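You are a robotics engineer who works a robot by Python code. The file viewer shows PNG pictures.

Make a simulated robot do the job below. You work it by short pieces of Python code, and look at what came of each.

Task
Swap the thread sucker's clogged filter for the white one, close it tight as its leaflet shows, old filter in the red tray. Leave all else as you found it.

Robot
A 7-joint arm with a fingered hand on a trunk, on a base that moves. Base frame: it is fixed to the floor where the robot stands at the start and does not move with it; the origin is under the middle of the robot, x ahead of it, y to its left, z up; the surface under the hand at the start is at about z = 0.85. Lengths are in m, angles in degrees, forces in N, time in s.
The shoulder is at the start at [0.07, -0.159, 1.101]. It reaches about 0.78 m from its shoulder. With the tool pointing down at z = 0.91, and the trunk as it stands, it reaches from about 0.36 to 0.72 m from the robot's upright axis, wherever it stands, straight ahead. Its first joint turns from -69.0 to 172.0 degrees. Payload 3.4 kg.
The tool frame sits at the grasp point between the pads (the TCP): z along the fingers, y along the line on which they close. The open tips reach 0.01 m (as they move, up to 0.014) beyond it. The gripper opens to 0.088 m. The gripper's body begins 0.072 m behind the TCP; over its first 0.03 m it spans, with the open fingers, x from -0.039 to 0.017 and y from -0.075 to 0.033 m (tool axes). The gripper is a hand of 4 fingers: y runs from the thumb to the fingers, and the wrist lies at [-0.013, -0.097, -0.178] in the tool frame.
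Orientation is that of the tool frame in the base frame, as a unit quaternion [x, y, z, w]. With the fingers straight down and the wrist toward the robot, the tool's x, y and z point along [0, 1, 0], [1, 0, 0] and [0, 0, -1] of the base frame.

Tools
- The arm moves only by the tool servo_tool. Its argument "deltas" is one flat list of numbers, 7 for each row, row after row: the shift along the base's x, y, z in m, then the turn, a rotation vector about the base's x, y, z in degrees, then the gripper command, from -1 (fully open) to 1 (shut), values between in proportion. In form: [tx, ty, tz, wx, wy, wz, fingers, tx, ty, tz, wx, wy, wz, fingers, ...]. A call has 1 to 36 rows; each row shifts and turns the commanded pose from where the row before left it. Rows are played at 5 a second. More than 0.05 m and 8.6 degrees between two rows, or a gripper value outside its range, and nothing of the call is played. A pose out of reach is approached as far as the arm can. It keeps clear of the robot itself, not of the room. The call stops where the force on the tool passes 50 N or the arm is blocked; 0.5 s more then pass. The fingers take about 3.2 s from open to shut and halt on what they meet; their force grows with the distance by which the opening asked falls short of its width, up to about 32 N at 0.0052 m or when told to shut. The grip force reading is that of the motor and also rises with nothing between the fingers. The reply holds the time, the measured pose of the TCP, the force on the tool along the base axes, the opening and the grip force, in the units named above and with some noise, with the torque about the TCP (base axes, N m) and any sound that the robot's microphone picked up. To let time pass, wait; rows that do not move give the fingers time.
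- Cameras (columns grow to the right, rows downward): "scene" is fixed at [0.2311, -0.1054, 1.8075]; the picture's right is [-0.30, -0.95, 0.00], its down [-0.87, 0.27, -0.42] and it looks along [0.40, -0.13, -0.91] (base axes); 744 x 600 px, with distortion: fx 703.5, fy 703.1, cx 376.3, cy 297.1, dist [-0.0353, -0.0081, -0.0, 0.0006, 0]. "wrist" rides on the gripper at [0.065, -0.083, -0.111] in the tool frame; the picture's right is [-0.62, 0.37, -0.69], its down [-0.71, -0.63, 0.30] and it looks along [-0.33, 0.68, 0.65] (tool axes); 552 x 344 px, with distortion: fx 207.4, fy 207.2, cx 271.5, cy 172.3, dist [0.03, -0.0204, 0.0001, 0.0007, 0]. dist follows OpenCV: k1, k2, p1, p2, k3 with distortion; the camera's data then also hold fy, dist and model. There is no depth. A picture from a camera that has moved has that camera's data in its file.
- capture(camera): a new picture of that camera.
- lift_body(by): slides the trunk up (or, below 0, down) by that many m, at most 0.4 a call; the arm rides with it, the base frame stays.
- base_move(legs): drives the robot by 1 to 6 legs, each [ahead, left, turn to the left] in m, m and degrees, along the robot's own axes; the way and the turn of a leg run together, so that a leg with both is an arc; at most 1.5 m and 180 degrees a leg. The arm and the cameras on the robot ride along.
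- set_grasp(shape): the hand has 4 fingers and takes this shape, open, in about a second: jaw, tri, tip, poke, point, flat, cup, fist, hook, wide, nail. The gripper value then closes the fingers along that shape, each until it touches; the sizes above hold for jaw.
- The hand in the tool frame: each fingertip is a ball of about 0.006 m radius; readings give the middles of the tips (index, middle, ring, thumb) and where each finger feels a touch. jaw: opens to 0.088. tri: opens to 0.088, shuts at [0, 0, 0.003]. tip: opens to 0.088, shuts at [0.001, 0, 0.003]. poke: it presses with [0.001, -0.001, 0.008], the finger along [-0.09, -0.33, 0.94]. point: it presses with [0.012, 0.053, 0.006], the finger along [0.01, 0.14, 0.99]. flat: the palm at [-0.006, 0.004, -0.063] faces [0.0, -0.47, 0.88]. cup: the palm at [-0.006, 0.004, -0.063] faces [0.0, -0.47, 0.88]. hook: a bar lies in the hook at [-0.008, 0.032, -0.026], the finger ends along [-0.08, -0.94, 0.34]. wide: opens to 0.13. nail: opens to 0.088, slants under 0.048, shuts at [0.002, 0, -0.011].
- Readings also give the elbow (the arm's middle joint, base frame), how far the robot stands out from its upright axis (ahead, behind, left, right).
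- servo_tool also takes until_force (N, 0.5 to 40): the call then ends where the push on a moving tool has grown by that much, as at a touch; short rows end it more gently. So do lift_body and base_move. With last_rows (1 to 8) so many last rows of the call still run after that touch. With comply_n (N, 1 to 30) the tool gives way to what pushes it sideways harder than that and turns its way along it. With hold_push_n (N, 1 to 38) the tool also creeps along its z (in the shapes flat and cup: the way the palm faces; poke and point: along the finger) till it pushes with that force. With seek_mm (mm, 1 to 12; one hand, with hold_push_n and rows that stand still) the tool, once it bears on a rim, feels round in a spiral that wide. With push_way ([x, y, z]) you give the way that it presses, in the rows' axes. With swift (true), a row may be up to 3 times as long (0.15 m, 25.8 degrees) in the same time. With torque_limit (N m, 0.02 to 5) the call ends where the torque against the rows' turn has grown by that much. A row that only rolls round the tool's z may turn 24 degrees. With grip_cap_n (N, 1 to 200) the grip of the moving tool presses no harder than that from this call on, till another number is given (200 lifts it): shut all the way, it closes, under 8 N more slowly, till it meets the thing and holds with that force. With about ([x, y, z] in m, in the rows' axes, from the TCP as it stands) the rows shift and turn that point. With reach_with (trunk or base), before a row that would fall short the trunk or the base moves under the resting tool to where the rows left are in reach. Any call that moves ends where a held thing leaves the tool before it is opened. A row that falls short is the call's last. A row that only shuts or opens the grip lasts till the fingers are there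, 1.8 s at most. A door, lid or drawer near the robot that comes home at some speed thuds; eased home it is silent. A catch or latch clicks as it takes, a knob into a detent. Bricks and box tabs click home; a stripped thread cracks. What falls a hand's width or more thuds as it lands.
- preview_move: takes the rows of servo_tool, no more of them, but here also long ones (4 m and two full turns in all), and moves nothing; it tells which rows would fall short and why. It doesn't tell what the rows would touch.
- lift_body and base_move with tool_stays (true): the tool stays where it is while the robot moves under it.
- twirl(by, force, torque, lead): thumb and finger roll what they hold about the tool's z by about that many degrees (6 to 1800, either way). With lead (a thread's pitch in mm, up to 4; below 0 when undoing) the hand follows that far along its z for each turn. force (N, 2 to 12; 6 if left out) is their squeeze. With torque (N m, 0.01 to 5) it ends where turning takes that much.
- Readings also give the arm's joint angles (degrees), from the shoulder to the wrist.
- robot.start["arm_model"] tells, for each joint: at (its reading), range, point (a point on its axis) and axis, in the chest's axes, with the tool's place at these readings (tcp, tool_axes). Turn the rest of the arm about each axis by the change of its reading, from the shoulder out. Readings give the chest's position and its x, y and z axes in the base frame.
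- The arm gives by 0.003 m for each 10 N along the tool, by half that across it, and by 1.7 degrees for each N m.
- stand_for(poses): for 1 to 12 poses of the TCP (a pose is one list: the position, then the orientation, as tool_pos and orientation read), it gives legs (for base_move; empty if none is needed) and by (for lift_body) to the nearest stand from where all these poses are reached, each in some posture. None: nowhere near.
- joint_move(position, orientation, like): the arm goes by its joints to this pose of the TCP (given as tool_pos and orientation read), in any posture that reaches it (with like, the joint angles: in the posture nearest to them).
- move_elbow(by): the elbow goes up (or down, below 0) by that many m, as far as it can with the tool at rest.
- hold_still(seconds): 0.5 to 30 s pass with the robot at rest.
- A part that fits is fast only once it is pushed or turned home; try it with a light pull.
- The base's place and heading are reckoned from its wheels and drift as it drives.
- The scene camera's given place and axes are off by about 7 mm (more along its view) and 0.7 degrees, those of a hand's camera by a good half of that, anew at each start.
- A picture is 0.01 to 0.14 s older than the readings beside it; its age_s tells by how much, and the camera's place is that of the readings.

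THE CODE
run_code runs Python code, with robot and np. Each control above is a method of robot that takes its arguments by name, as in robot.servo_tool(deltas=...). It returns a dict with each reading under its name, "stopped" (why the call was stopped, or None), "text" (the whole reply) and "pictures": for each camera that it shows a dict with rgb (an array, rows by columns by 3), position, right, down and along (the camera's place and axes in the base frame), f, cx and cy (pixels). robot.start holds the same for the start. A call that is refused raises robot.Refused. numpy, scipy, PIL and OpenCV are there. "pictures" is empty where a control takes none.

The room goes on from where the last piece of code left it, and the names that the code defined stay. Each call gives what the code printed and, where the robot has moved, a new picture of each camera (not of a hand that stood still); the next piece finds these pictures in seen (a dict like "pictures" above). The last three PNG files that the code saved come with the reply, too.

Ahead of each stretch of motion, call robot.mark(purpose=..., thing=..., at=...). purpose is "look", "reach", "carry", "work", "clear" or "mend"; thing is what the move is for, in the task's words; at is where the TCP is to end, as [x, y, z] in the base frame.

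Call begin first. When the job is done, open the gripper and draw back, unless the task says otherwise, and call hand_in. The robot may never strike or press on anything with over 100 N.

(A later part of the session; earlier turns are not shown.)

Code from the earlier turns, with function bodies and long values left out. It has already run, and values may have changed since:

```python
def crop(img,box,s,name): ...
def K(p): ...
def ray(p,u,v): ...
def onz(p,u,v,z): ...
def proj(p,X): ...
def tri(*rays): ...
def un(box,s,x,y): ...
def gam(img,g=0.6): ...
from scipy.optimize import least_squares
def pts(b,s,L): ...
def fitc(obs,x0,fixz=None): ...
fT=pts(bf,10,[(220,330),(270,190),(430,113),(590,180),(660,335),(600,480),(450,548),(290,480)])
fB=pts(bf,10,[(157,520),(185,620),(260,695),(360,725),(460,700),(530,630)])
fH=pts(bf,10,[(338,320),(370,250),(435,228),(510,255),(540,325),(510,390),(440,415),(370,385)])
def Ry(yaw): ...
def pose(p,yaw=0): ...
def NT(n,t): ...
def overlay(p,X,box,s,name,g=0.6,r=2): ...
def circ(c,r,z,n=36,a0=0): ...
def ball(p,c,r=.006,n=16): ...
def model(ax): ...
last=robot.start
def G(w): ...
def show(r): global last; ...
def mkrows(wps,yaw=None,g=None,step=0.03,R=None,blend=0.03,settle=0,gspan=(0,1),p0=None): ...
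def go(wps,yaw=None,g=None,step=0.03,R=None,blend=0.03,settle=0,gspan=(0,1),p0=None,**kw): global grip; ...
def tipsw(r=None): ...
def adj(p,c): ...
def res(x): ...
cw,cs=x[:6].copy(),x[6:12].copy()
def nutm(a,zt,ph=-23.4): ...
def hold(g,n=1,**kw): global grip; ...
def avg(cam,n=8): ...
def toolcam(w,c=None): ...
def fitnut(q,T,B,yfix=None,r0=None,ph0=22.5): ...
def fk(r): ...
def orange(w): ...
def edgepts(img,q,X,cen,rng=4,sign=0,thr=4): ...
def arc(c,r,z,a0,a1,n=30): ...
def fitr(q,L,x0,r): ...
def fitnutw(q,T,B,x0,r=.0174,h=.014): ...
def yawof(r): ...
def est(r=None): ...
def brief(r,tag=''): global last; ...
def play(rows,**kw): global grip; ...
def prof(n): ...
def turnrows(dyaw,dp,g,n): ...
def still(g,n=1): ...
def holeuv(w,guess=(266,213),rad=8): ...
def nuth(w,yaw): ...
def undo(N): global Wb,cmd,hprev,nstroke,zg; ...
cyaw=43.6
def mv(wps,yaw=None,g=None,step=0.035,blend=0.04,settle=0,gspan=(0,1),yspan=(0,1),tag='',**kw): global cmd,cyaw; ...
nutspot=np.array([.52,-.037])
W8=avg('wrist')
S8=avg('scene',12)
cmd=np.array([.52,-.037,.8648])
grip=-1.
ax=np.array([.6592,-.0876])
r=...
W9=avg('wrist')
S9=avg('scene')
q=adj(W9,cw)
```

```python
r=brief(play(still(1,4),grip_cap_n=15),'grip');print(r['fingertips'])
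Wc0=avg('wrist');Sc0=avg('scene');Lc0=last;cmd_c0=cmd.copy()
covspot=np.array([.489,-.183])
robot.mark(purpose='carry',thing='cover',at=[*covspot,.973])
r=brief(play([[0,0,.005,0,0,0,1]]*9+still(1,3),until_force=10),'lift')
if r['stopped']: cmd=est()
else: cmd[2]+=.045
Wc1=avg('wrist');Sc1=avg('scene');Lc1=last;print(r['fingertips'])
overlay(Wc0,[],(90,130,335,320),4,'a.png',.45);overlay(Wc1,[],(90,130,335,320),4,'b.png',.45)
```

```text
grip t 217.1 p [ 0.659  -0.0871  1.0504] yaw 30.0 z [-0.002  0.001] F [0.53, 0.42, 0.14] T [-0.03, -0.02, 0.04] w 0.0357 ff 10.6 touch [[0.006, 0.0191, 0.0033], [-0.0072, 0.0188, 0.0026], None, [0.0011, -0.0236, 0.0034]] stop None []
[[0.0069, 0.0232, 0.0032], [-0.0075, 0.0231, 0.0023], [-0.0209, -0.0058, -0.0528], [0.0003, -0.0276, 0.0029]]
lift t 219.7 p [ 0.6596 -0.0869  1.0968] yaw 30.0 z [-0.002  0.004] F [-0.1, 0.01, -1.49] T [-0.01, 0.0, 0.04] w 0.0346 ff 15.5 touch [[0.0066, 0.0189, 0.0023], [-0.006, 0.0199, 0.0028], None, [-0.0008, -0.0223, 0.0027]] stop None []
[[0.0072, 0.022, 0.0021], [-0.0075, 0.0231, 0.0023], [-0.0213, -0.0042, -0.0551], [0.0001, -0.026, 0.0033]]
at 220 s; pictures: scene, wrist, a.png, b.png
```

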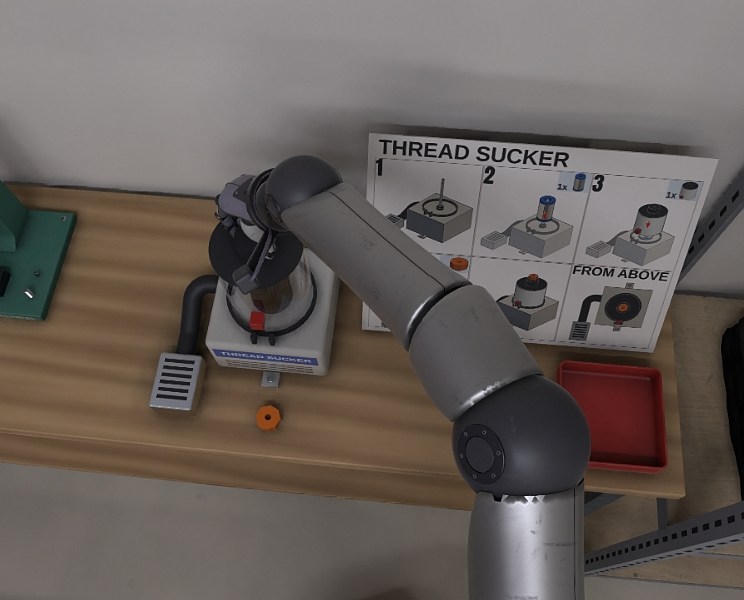

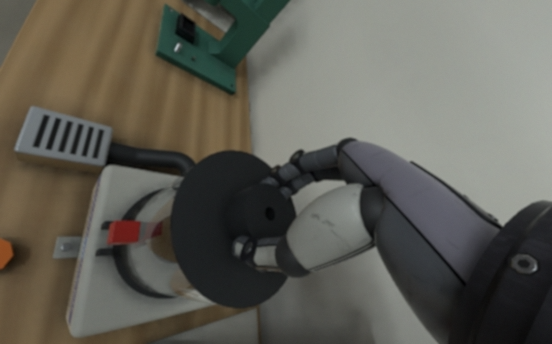

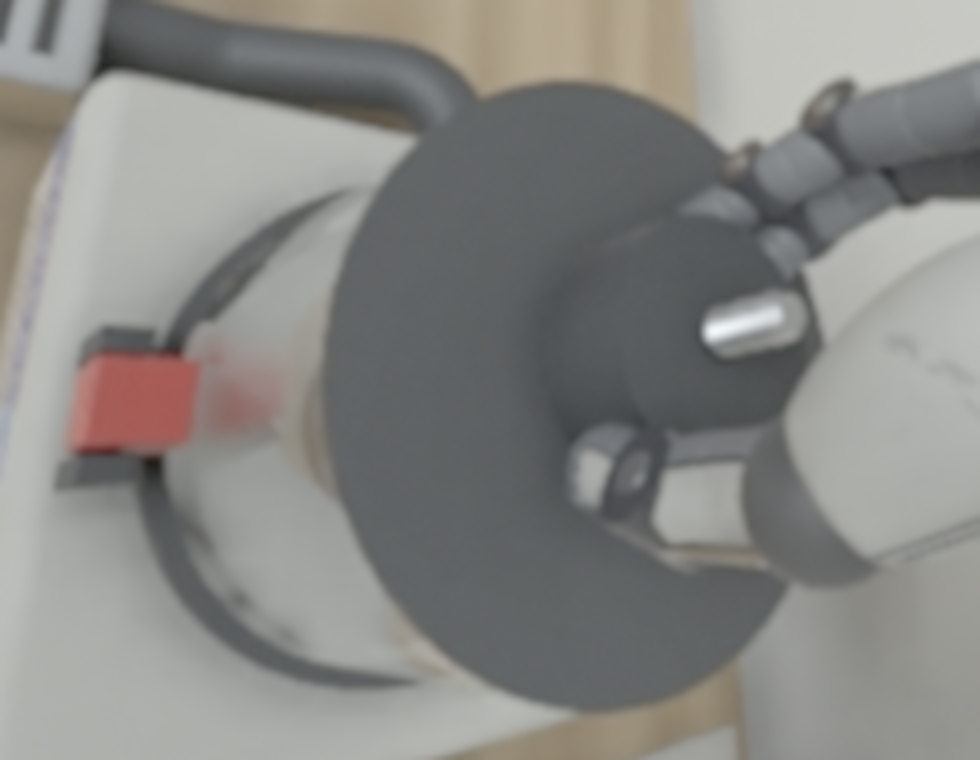

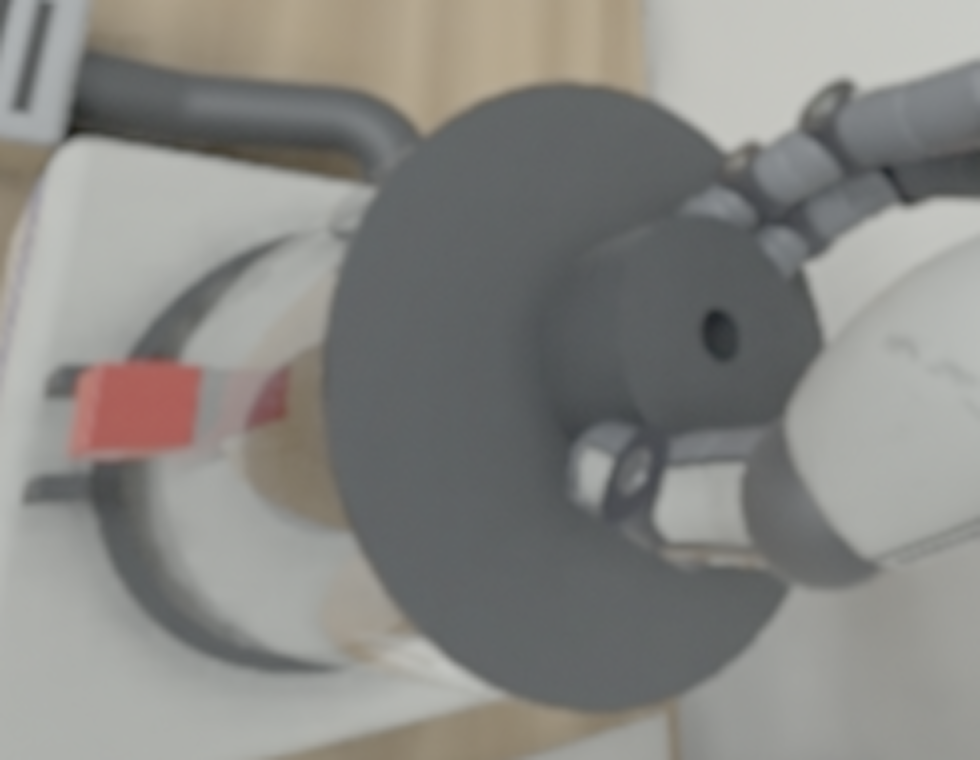

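```python
robot.mark(purpose='carry',thing='cover',at=[*covspot,.973])
r=mv([[*ax,1.225],[*covspot,1.22],[*covspot,.988]],blend=[.03,.07],step=.03,settle=1,tag='over')
if not r['stopped']:
    r=brief(play([[0,0,-.002,0,0,0,1]]*15,until_force=2.5),'down');cmd[2]=est()[2]
print(r['joint angles'],r['chest position'])
Wc2=avg('wrist');Sc2=avg('scene',12);Lc2=last
overlay(Wc2,[],(90,130,335,320),4,'a.png',.45)
overlay(adj(Sc2,cs),np.vstack([circ(ax,.0285,1.02),circ(ax,.0285,.932)]),(200,215,345,385),6,'b.png',.5)
```

```text
over t 224.2 p [ 0.4885 -0.1829  0.9886] yaw 30.0 z [-0.001  0.003] F [-0.5, 0.0, -1.2] T [0.04, -0.04, -0.03] w 0.0346 ff 14.8 touch [[0.0058, 0.019, 0.0028], [-0.0061, 0.02, 0.0032], None, [-0.0002, -0.022, 0.0029]] stop None []
down t 228.0 p [ 0.4884 -0.1824  0.9601] yaw 30.0 z [-0.003  0.002] F [0.7, 0.1, 0.0] T [0.02, 0.01, -0.03] w 0.0345 ff 15.1 touch [[0.0061, 0.0188, 0.0029], [-0.0067, 0.0186, 0.0031], None, [-0.0002, -0.0225, 0.0029]] stop stopped in row 15: the force on the tool changed by as much as was asked; the commanded pose now lies on the row's line, as far along as the tool got []
[141.0, 34.2, 4.6, 114.9, -49.7, 0.9, -5.6] [0.001, -0.0018, 1.2016]
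at 228 s; pictures: scene, wrist, a.png, b.png
```

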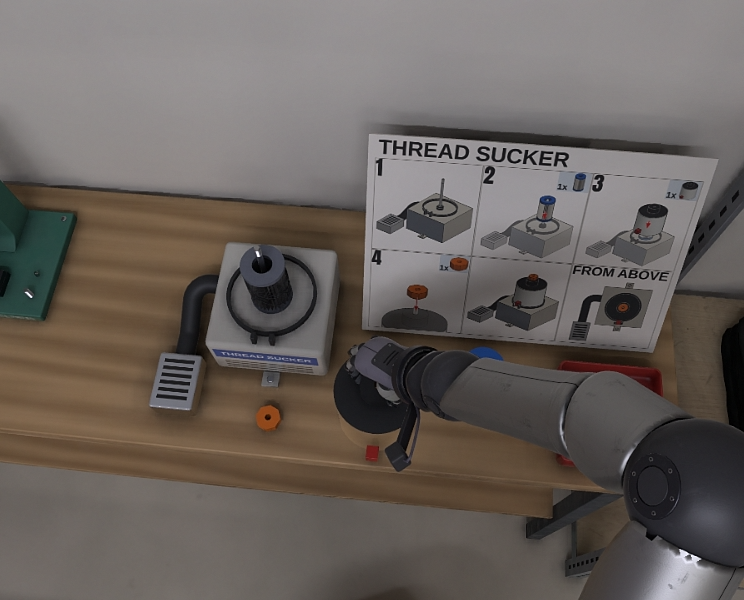

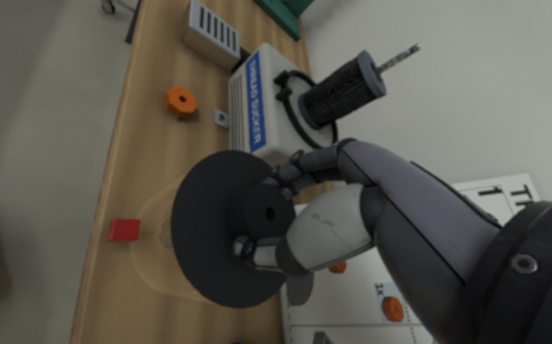

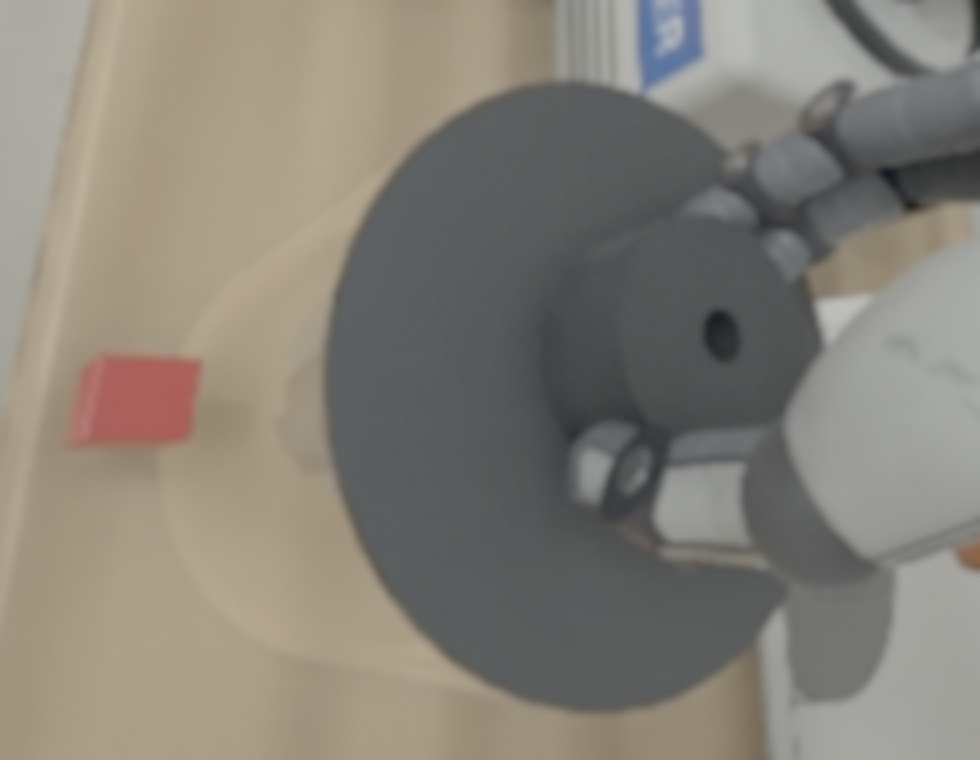

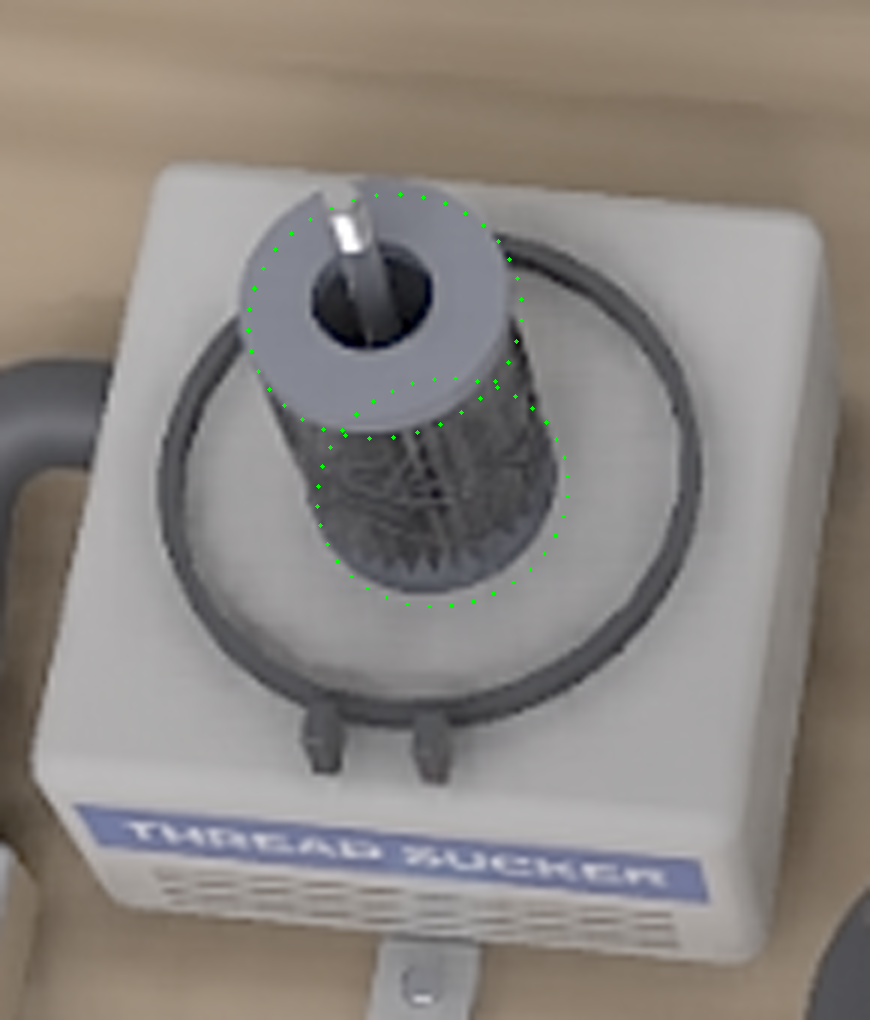

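```python
covpose=cmd.copy();print(covpose)
b=(200,215)
oT=pts(b,6,[(240,305),(262,238),(310,197),(375,180),(445,196),(495,240),(513,305),(497,365),(445,415),(375,431),(300,412),(255,365)])
oH=pts(b,6,[(312,297),(330,335),(372,350),(415,333),(433,293),(418,258)])
ringo=pts(b,6,[(158,490),(178,390),(235,320),(500,232),(600,275),(675,360),(703,470),(680,590),(600,680),(490,722),(270,692),(190,600)])
print(holeuv(Sc2,(268,418),4))
nuv=holeuv(Sc2,(268,418),4)
kn=[([*ax,1.0745],un(b,6,340,195)),([*ax,1.059],un(b,6,353,236)),([.520,-.0365,.867],nuv)]
q=adj(Sc2,cs)
E=edgepts(Sc2['rgb'].mean(2),q,arc([.4885,-.1826],.0555,.946,30,190,40),[.4885,-.1826,.946],rng=6,sign=1)
def f(c):
    q=adj(Sc2,c)
    R=[(c-cs)[:3]/.004,(c-cs)[3:]/.006]+[(proj(q,X)[0]-uv)/.7 for X,uv in kn]
    R.append([(np.linalg.norm(onz(q,*uv,.945)[:2]-[.4885,-.1826])-.0555)/.003 for uv in E])
    return np.concatenate(R)
s=least_squares(f,cs);cs2=s.x;print(cs2,s.fun[:12]);q=adj(Sc2,cs2)
for z in (1.025,1.03): print(z,fitc([(q,oT)],[*ax,.03],z)[0],fitc([(q,oH)],[*ax,.03],z)[0])
print('ring',fitc([(q,ringo)],[*ax,.03],.947)[0])
print('new bottom',fitc([(q,fB)],[.5,-.3,.03],0.853)[0])
for z in (.935,.94): print(z,fitc([(q,fT)],[.5,-.3,.03],z)[0],fitc([(q,fH)],[.5,-.3,.03],z)[0])
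tr=np.array([onz(q,u,v,.878) for u,v in [(558,361),(663,367),(668,472),(556,464)]]);print(tr,tr.mean(0))
print('rack',onz(q,570,570,0))
qw=adj(Wc2,cw)
overlay(qw,np.vstack([circ(ax,.0285,1.029),circ(ax,.0285,.943),[[*ax,1.0745]]]),(270,30,430,150),6,'a.png',.5)
```

```text
[ 0.489  -0.183   0.9601]
(np.float64(267.2526659379039), np.float64(417.0080036118131))
[-0.0014 -0.0012  0.0075  0.0026 -0.0042 -0.0021] [-0.0724 -0.0388  0.1046  0.2973  0.1582  0.0768  0.0142  0.4196 -0.1717
 -0.4363  0.2546 -0.3526]
1.025 [ 0.6611 -0.0878  0.0289] [ 0.6632 -0.0875  0.0125]
1.03 [ 0.6584 -0.0879  0.0287] [ 0.6604 -0.0876  0.0124]
ring [ 0.6581 -0.0881  0.0617]
new bottom [ 0.4776 -0.3232  0.0276]
0.935 [ 0.4793 -0.3247  0.0289] [ 0.4802 -0.325   0.013 ]
0.94 [ 0.4779 -0.3234  0.0288] [ 0.4788 -0.3237  0.0129]
[[ 0.4728 -0.4412  0.878 ]
 [ 0.4204 -0.5772  0.878 ]
 [ 0.2878 -0.5175  0.878 ]
 [ 0.3422 -0.3818  0.878 ]] [ 0.3808 -0.4794  0.878 ]
rack [ 0.198  -0.5763  0.    ]
at 228 s; pictures: a.png
```

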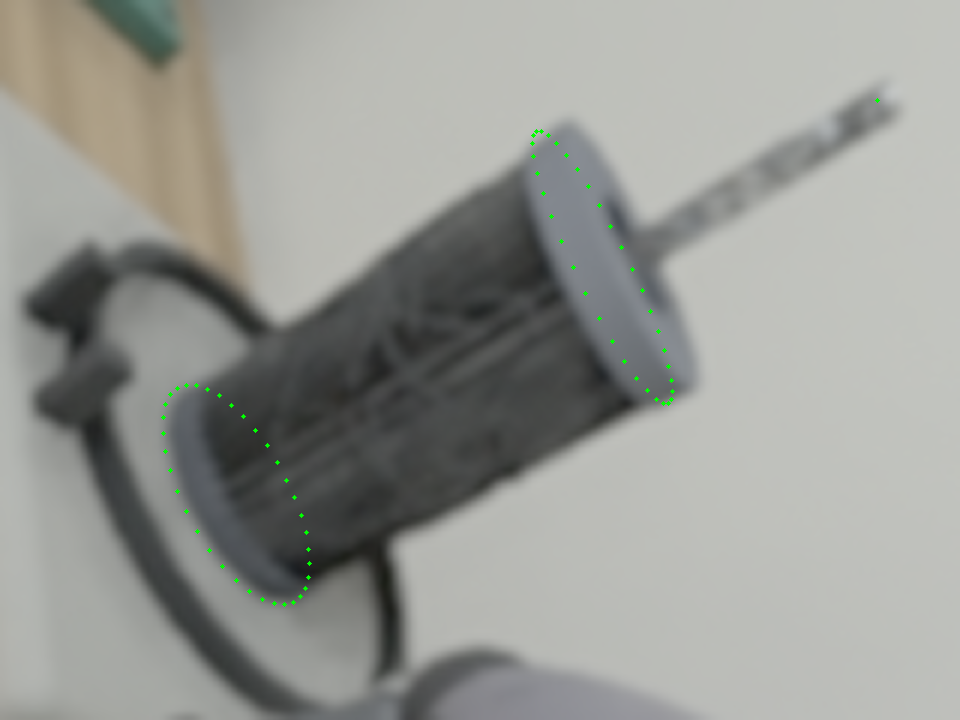

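```python
robot.mark(purpose='clear',thing='cover',at=[*covspot,1.0])
brief(play(still(G(.06),1)),'open')
robot.mark(purpose='reach',thing='clogged filter',at=[*ax,1.022])
r=mv([[*covspot,1.115],[*ax,1.12],[*ax,1.022]],yaw=15,g=G(.076),blend=[.08,.03],step=.03,settle=2,gspan=(0.05,.6),yspan=(0.1,.7),tag='at old')
Wf=avg('wrist');Sf=avg('scene',12)
q=adj(Wf,cw)
overlay(q,np.vstack([circ(ax,.0285,1.032)]+[ball(q,t) for t in tipsw()[[0,1,3]]]),(175,150,335,300),6,'a.png',.5)
overlay(adj(Sf,cs2),np.vstack([circ(covspot,.0555,.946),circ(covspot,.022,.969)]),(315,335,440,470),7,'b.png',.5)
```

```text
open t 229.3 p [ 0.4887 -0.1825  0.9607] yaw 30.0 z [0.    0.004] F [0.11, 0.11, 0.13] T [0.01, -0.03, 0.0] w 0.0609 ff 0.1 touch None stop None []
at old t 233.0 p [ 0.6595 -0.0865  1.0225] yaw 15.1 z [0. 0.] F [0.49, 0.24, 0.01] T [0.01, 0.0, 0.01] w 0.0764 ff 0.1 touch None stop None []
at 233 s; pictures: scene, wrist, a.png, b.png
```

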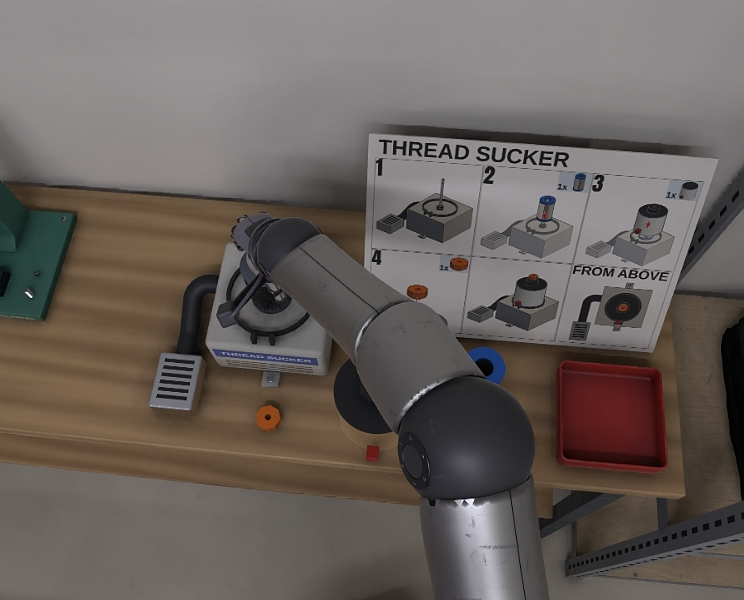

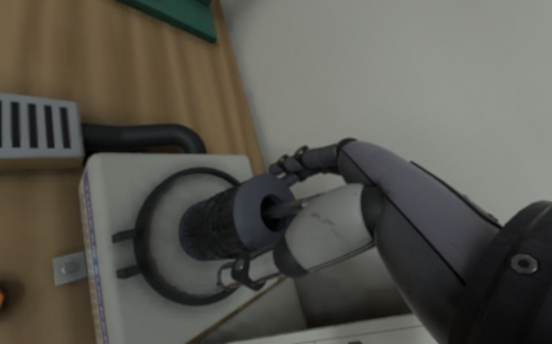

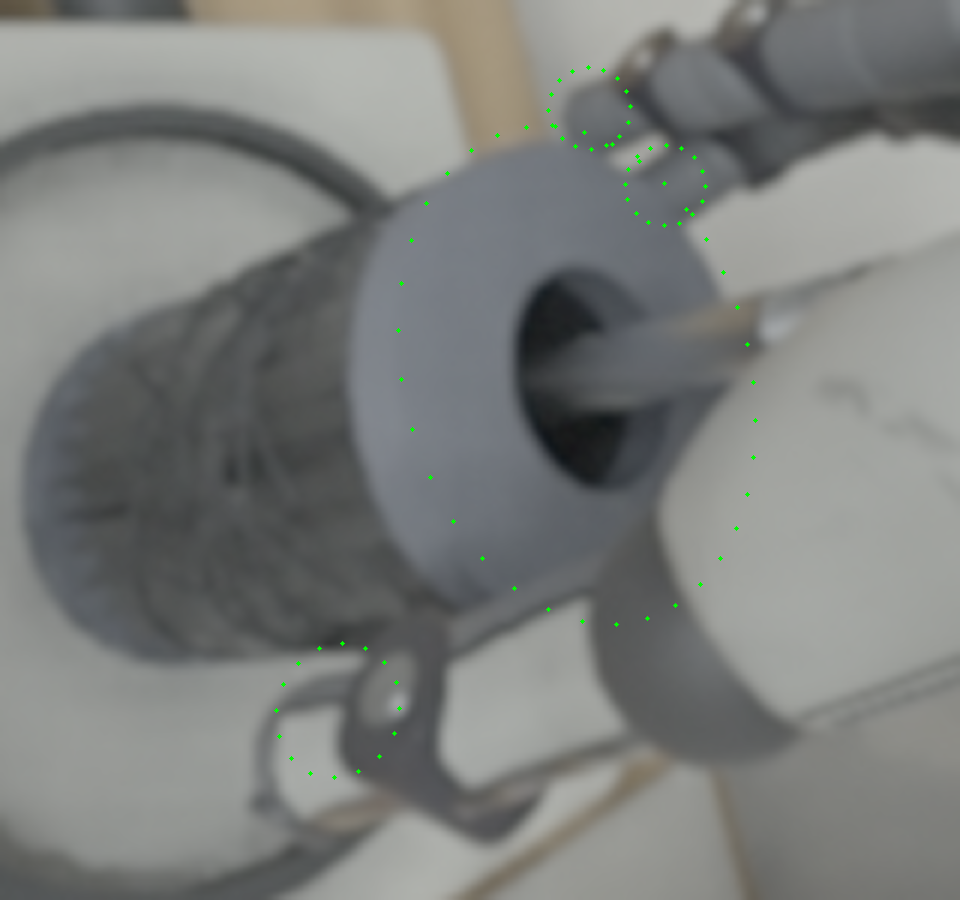

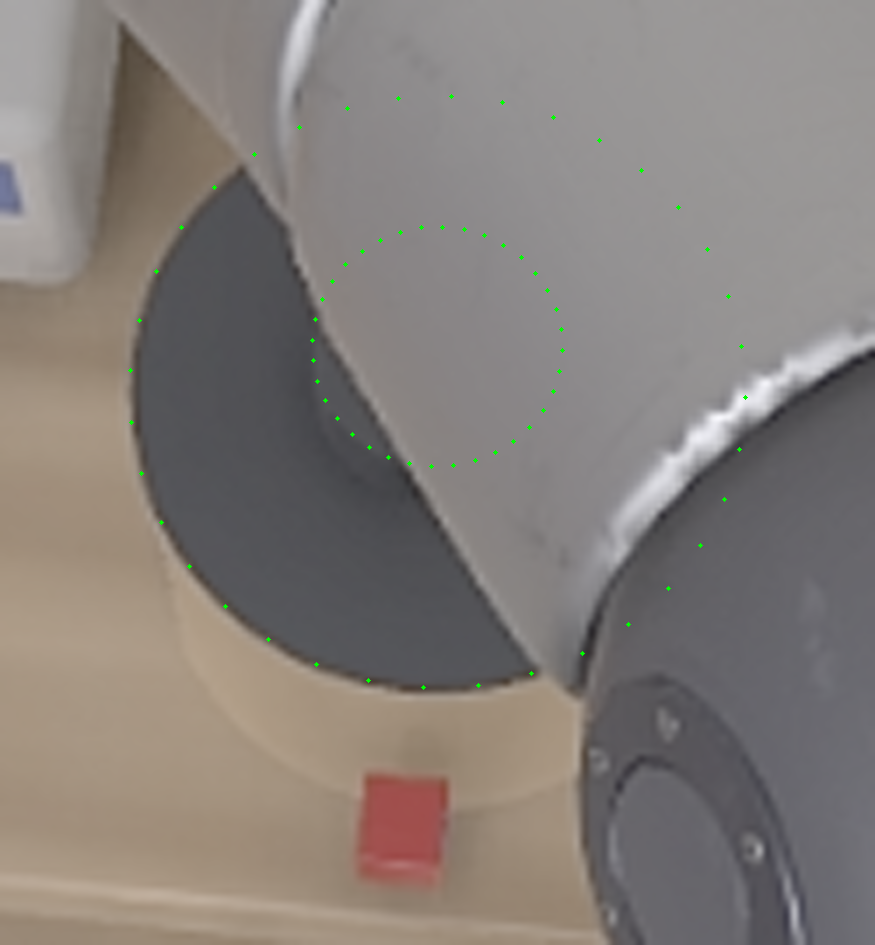

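```python
r=brief(play(still(1,4),grip_cap_n=12),'grip');print(r['fingertips'])
Wf0=avg('wrist');Lf0=last
trayspot=np.array([.385,-.475])
robot.mark(purpose='carry',thing='clogged filter',at=[*trayspot,.936])
r=brief(play([[0,0,.005,0,0,0,1]]*5+still(1,2),until_force=10),'lift')
if r['stopped']: cmd[2]=est()[2]
else: cmd[2]+=.025
Wf1=avg('wrist')
overlay(Wf0,[],(150,150,335,300),4,'a.png',.5);overlay(Wf1,[],(150,150,335,300),4,'b.png',.5)
mv([[*ax,1.20],[*trayspot,1.10],[*trayspot,.95]],yaw=-35,blend=[.035,.07],yspan=(.25,.85),preview=True)
```

```text
grip t 235.5 p [ 0.659 -0.087  1.022] yaw 15.1 z [0. 0.] F [0.06, 0.01, -0.09] T [0.05, -0.01, 0.01] w 0.0481 ff 12.4 touch [[0.0071, 0.0254, 0.0031], [-0.0061, 0.0252, 0.0033], None, [0.0002, -0.0283, 0.0027]] stop None []
[[0.0066, 0.0294, 0.0027], [-0.0081, 0.0298, 0.0032], [-0.0212, -0.0061, -0.053], [-0.0004, -0.0321, 0.0027]]
lift t 237.1 p [ 0.6597 -0.087   1.0466] yaw 15.1 z [0. 0.] F [-0.13, 0.4, -0.4] T [0.02, 0.01, 0.0] w 0.0481 ff 11.9 touch [[0.0066, 0.0259, 0.0027], [-0.0056, 0.0263, 0.0031], None, [0.0001, -0.0286, 0.0025]] stop None []
every row is in reach
fingertips at the last pose, as now bent (base frame): [[0.413, -0.485, 0.946], [0.405, -0.498, 0.946], [0.37, -0.489, 1.005], [0.359, -0.456, 0.947]]
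at 237 s; pictures: scene, wrist, a.png, b.png
```

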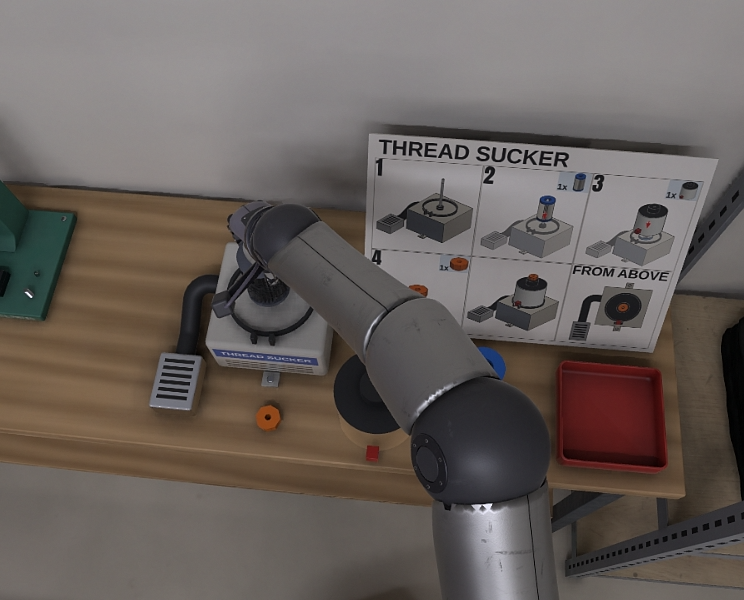

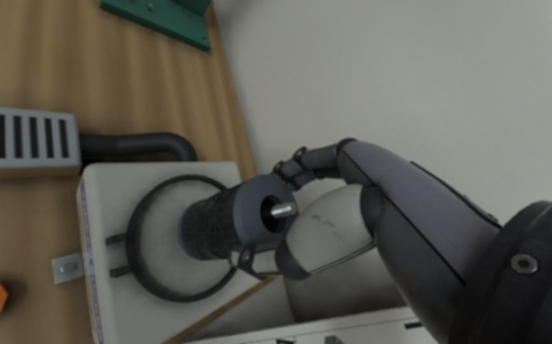

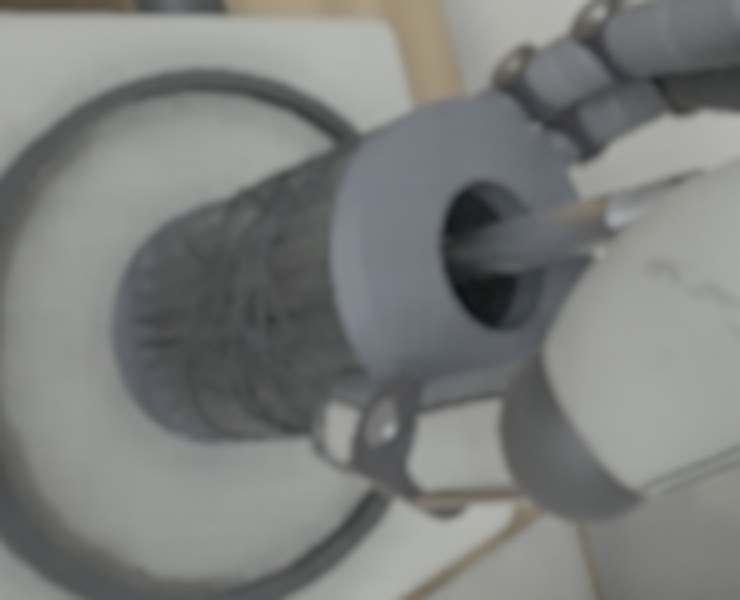

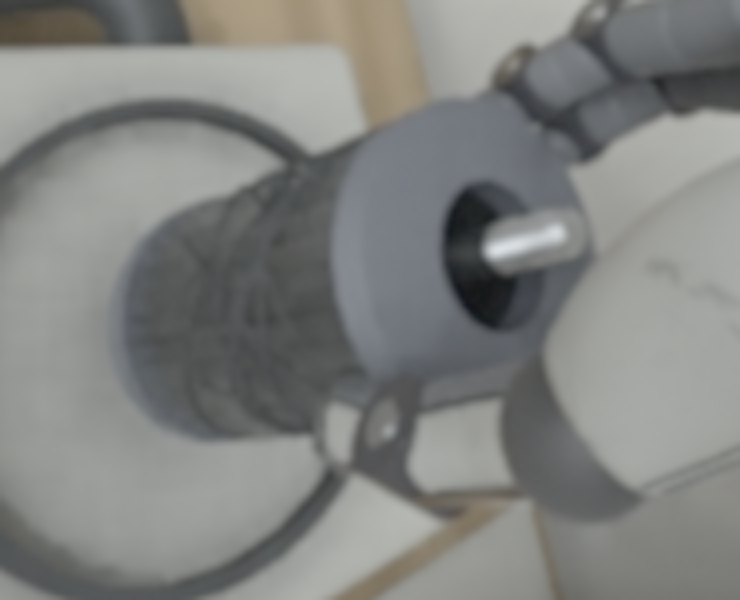

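```python
robot.mark(purpose='carry',thing='clogged filter',at=[*trayspot,.936])
r=mv([[*ax,1.21],[*trayspot,1.10],[*trayspot,.947]],yaw=-35,blend=[.035,.08],yspan=(.25,.8),step=.033,settle=1,tag='over tray')
print(r['elbow'],r['joint angles'])
if not r['stopped']:
    r=brief(play([[0,0,-.002,0,0,0,1]]*12,until_force=2.5),'down');cmd[2]=est()[2]
Wt=avg('wrist');St=avg('scene',12)
overlay(Wt,[],(100,120,335,320),4,'a.png',.5)
overlay(St,[],(200,215,345,385),6,'b.png',.5)
newspot=np.array([.478,-.3235])
overlay(adj(Wt,cw),np.vstack([circ(newspot,.028,.941),circ(newspot,.028,.853)]),(0,0,552,344),2,'c.png',.6,1)
```

```text
over tray t 243.1 p [ 0.3852 -0.475   0.9471] yaw -35.0 z [0. 0.] F [0.3, 0.1, -1.1] T [-0.02, -0.03, 0.02] w 0.0463 ff 11.8 touch [[0.0073, 0.0248, 0.003], [-0.0066, 0.0263, 0.0033], None, [-0.0004, -0.0284, 0.0017]] stop None []
[0.1633, -0.3603, 1.3769] [158.9, 42.2, -38.8, 113.5, 6.8, 12.8, -30.3]
down t 245.3 p [ 0.385  -0.4745  0.9353] yaw -35.0 z [0. 0.] F [-0.6, 0.1, 1.1] T [0.0, 0.01, -0.02] w 0.0463 ff 12.6 touch [[0.0066, 0.0252, 0.0035], [-0.006, 0.0262, 0.0035], None, [0.0001, -0.0298, 0.002]] stop stopped in row 9: the force on the tool changed by as much as was asked; the commanded pose now lies on the row's line, as far along as the tool got []
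at 245 s; pictures: scene, wrist, a.png, b.png, c.png
```

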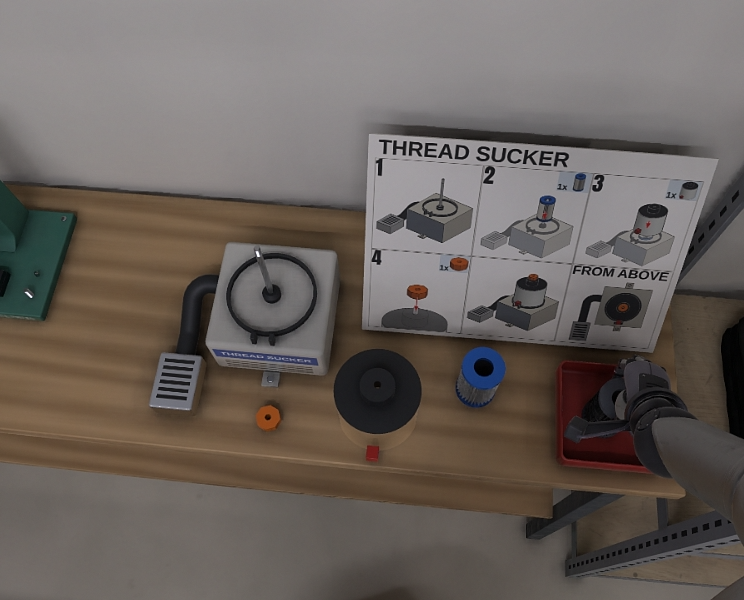

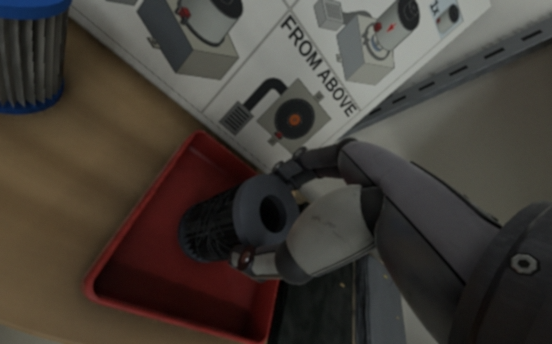

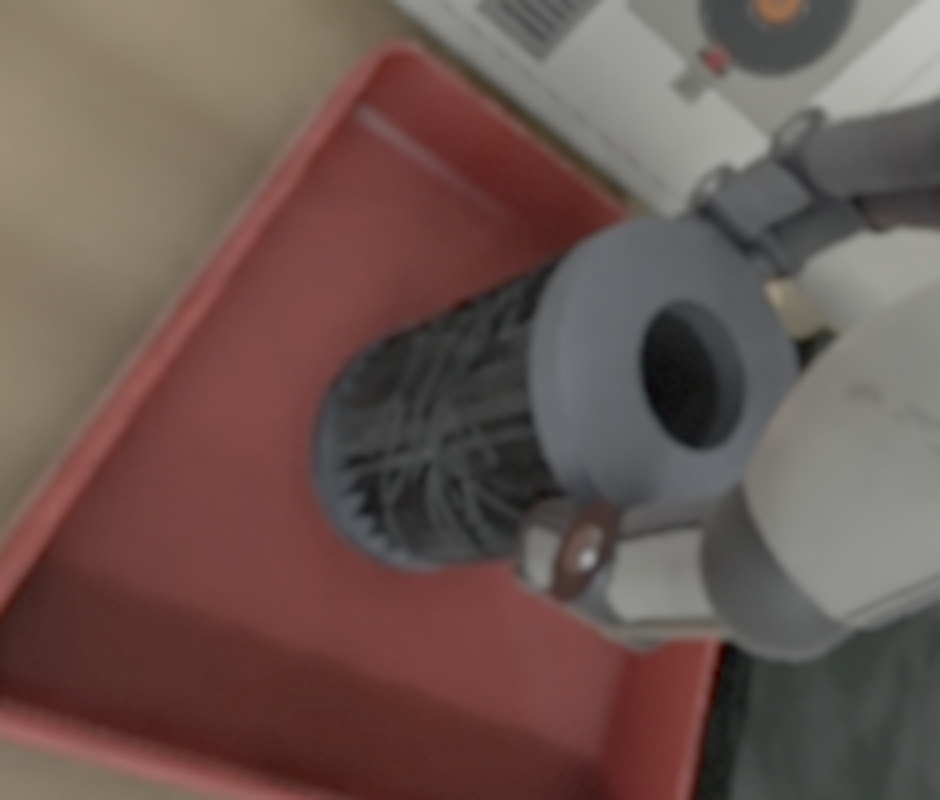

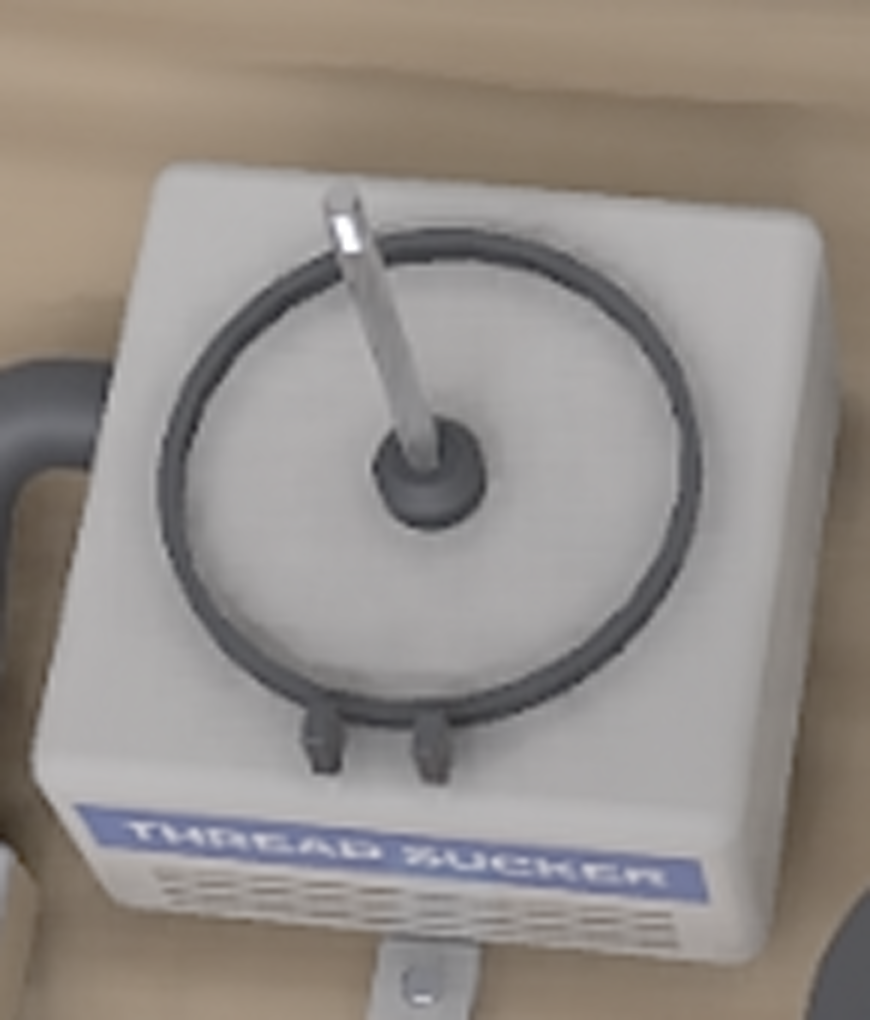

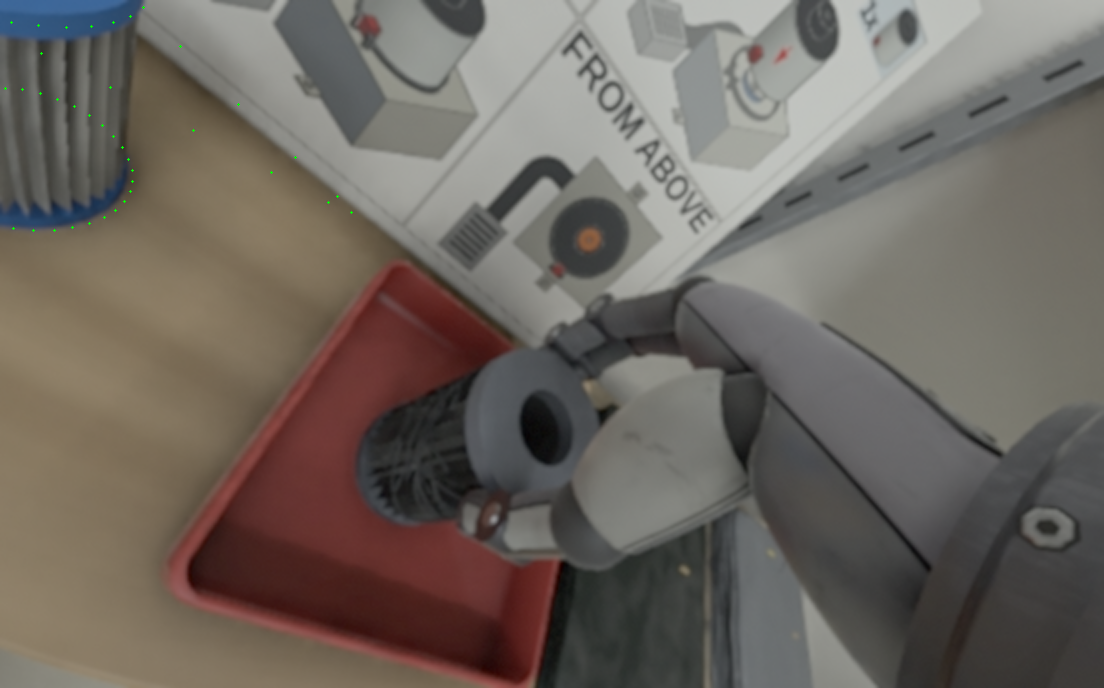

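```python
robot.mark(purpose='clear',thing='clogged filter',at=[*trayspot,.97])
brief(play(still(G(.076),1)),'open')
robot.mark(purpose='reach',thing='white filter',at=[*newspot,.932])
r=mv([[*trayspot,1.0],[*newspot,1.0],[*newspot,.932]],yaw=0,blend=[.03,.03],step=.024,settle=2,yspan=(0.15,.8),tag='at new')
Wn=avg('wrist')
overlay(Wf,[],(150,150,335,300),5,'a.png',.5)
q=adj(Wn,cw)
overlay(q,np.vstack([circ(newspot,.028,.941),circ(newspot,.028,.853)]),(150,150,335,300),5,'b.png',.5)
```

```text
open t 246.5 p [ 0.3844 -0.4741  0.9352] yaw -35.0 z [0. 0.] F [0.27, 0.06, 0.31] T [0.0, -0.02, 0.01] w 0.0748 ff 0.1 touch None stop None []
at new t 249.8 p [ 0.4773 -0.3236  0.9317] yaw -0.1 z [-0.001  0.004] F [0.12, 0.33, 0.08] T [0.02, -0.02, -0.01] w 0.0749 ff 0.1 touch None stop None []
at 250 s; pictures: scene, wrist, a.png, b.png
```

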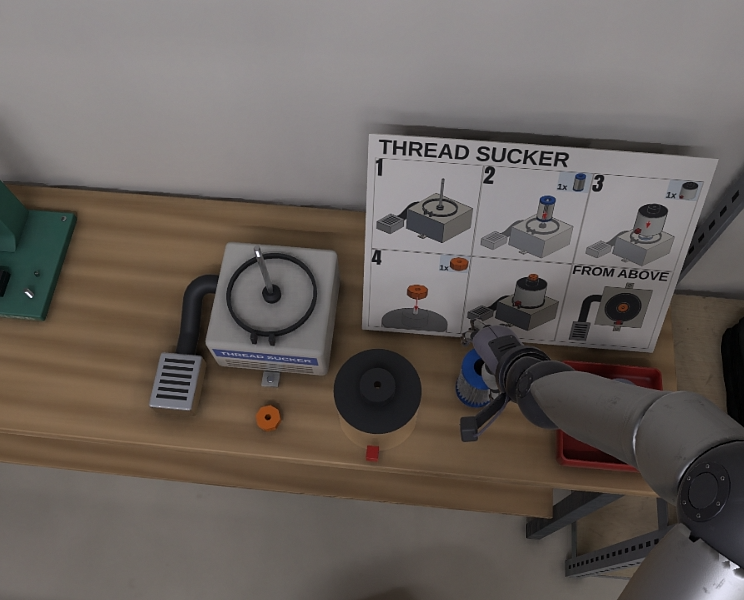

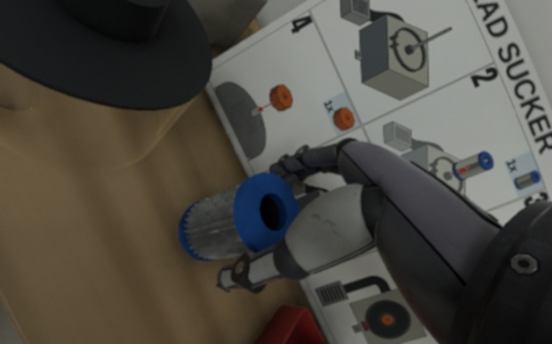

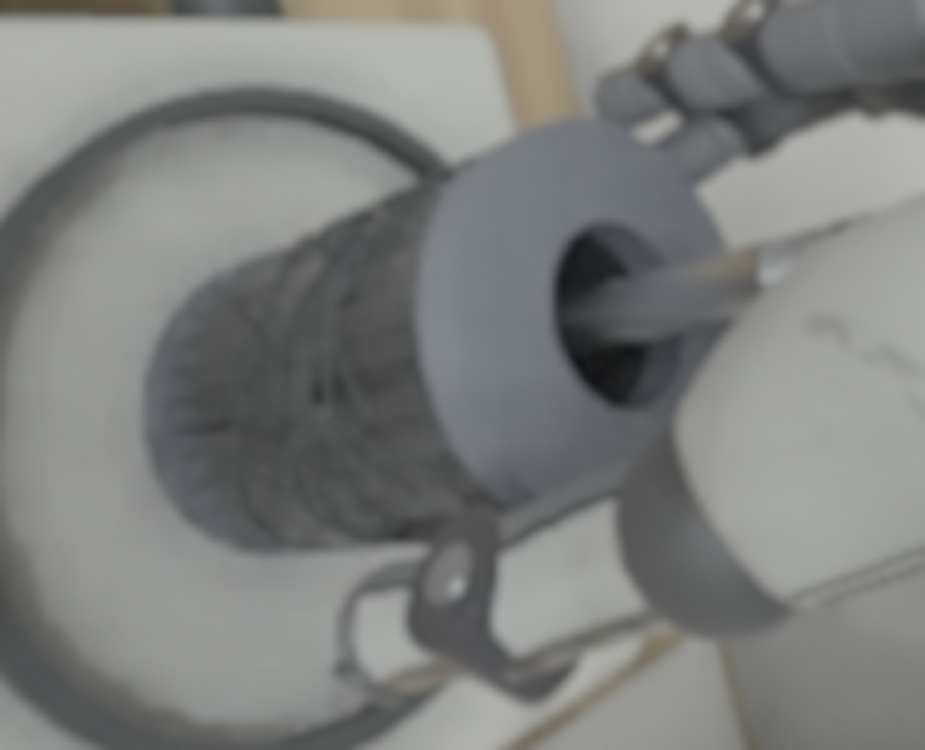

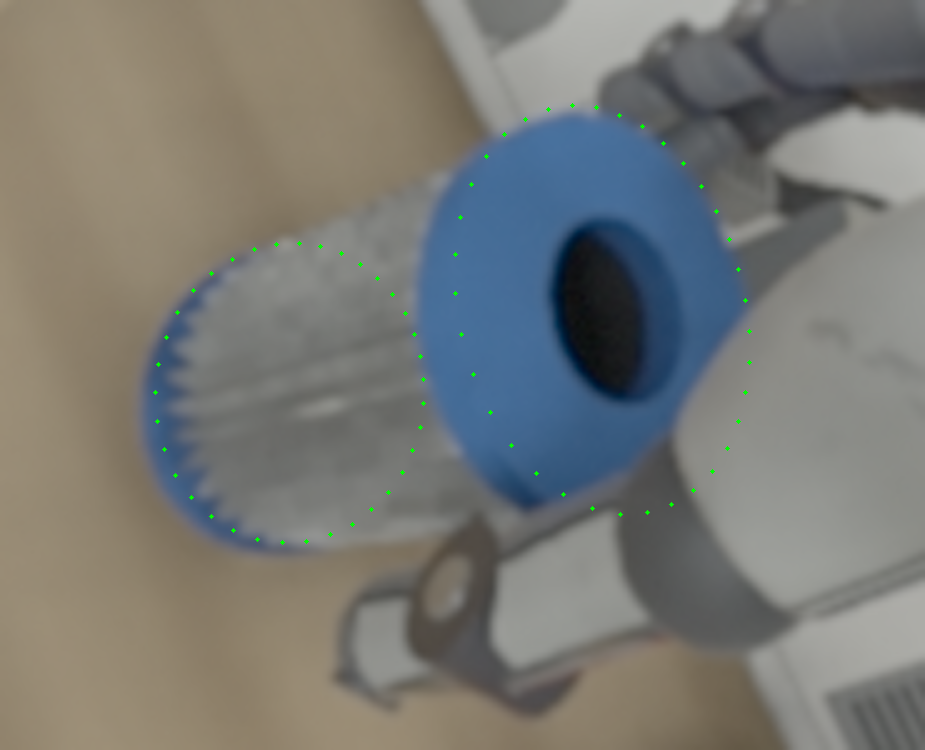

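```python
r=brief(play(still(1,4),grip_cap_n=12),'grip')
robot.mark(purpose='carry',thing='white filter',at=[*ax,1.022])
if r.get('touch') and r['touch'][3] is not None:
    r=mv([[*newspot,1.13],[.63,-.125,1.185],[*ax,1.185],[*ax,1.165]],yaw=30,blend=[.08,.03,.012],step=.028,settle=2,yspan=(0.2,.85),tag='over rod')
Wn1=avg('wrist');Sn1=avg('scene')
overlay(Wf0,[],(150,150,335,300),5,'a.png',.5)
q=adj(Wn1,cw)
overlay(q,np.vstack([circ(ax,.028,1.174),circ(ax,.028,1.086)]),(150,150,335,300),5,'b.png',.5)
overlay(adj(Sn1,cs2),np.vstack([circ(ax,.028,1.174),circ(ax,.028,1.086)]),(190,170,345,340),5,'c.png',.5)
```

```text
grip t 252.2 p [ 0.4773 -0.3237  0.9316] yaw -0.1 z [-0.001  0.004] F [0.01, 0.07, 0.16] T [0.06, 0.02, -0.02] w 0.047 ff 12.0 touch [[0.007, 0.0265, 0.003], [-0.0062, 0.028, 0.0028], None, [-0.0001, -0.0269, 0.0023]] stop None []
over rod t 256.7 p [ 0.6589 -0.0873  1.1645] yaw 30.3 z [-0.006  0.001] F [0.32, -0.08, -0.61] T [0.02, 0.02, 0.0] w 0.0468 ff 12.7 touch [[0.0065, 0.0268, 0.0031], [-0.007, 0.027, 0.0031], None, [0.0008, -0.0273, 0.0019]] stop None []
at 257 s; pictures: scene, wrist, a.png, b.png, c.png
```

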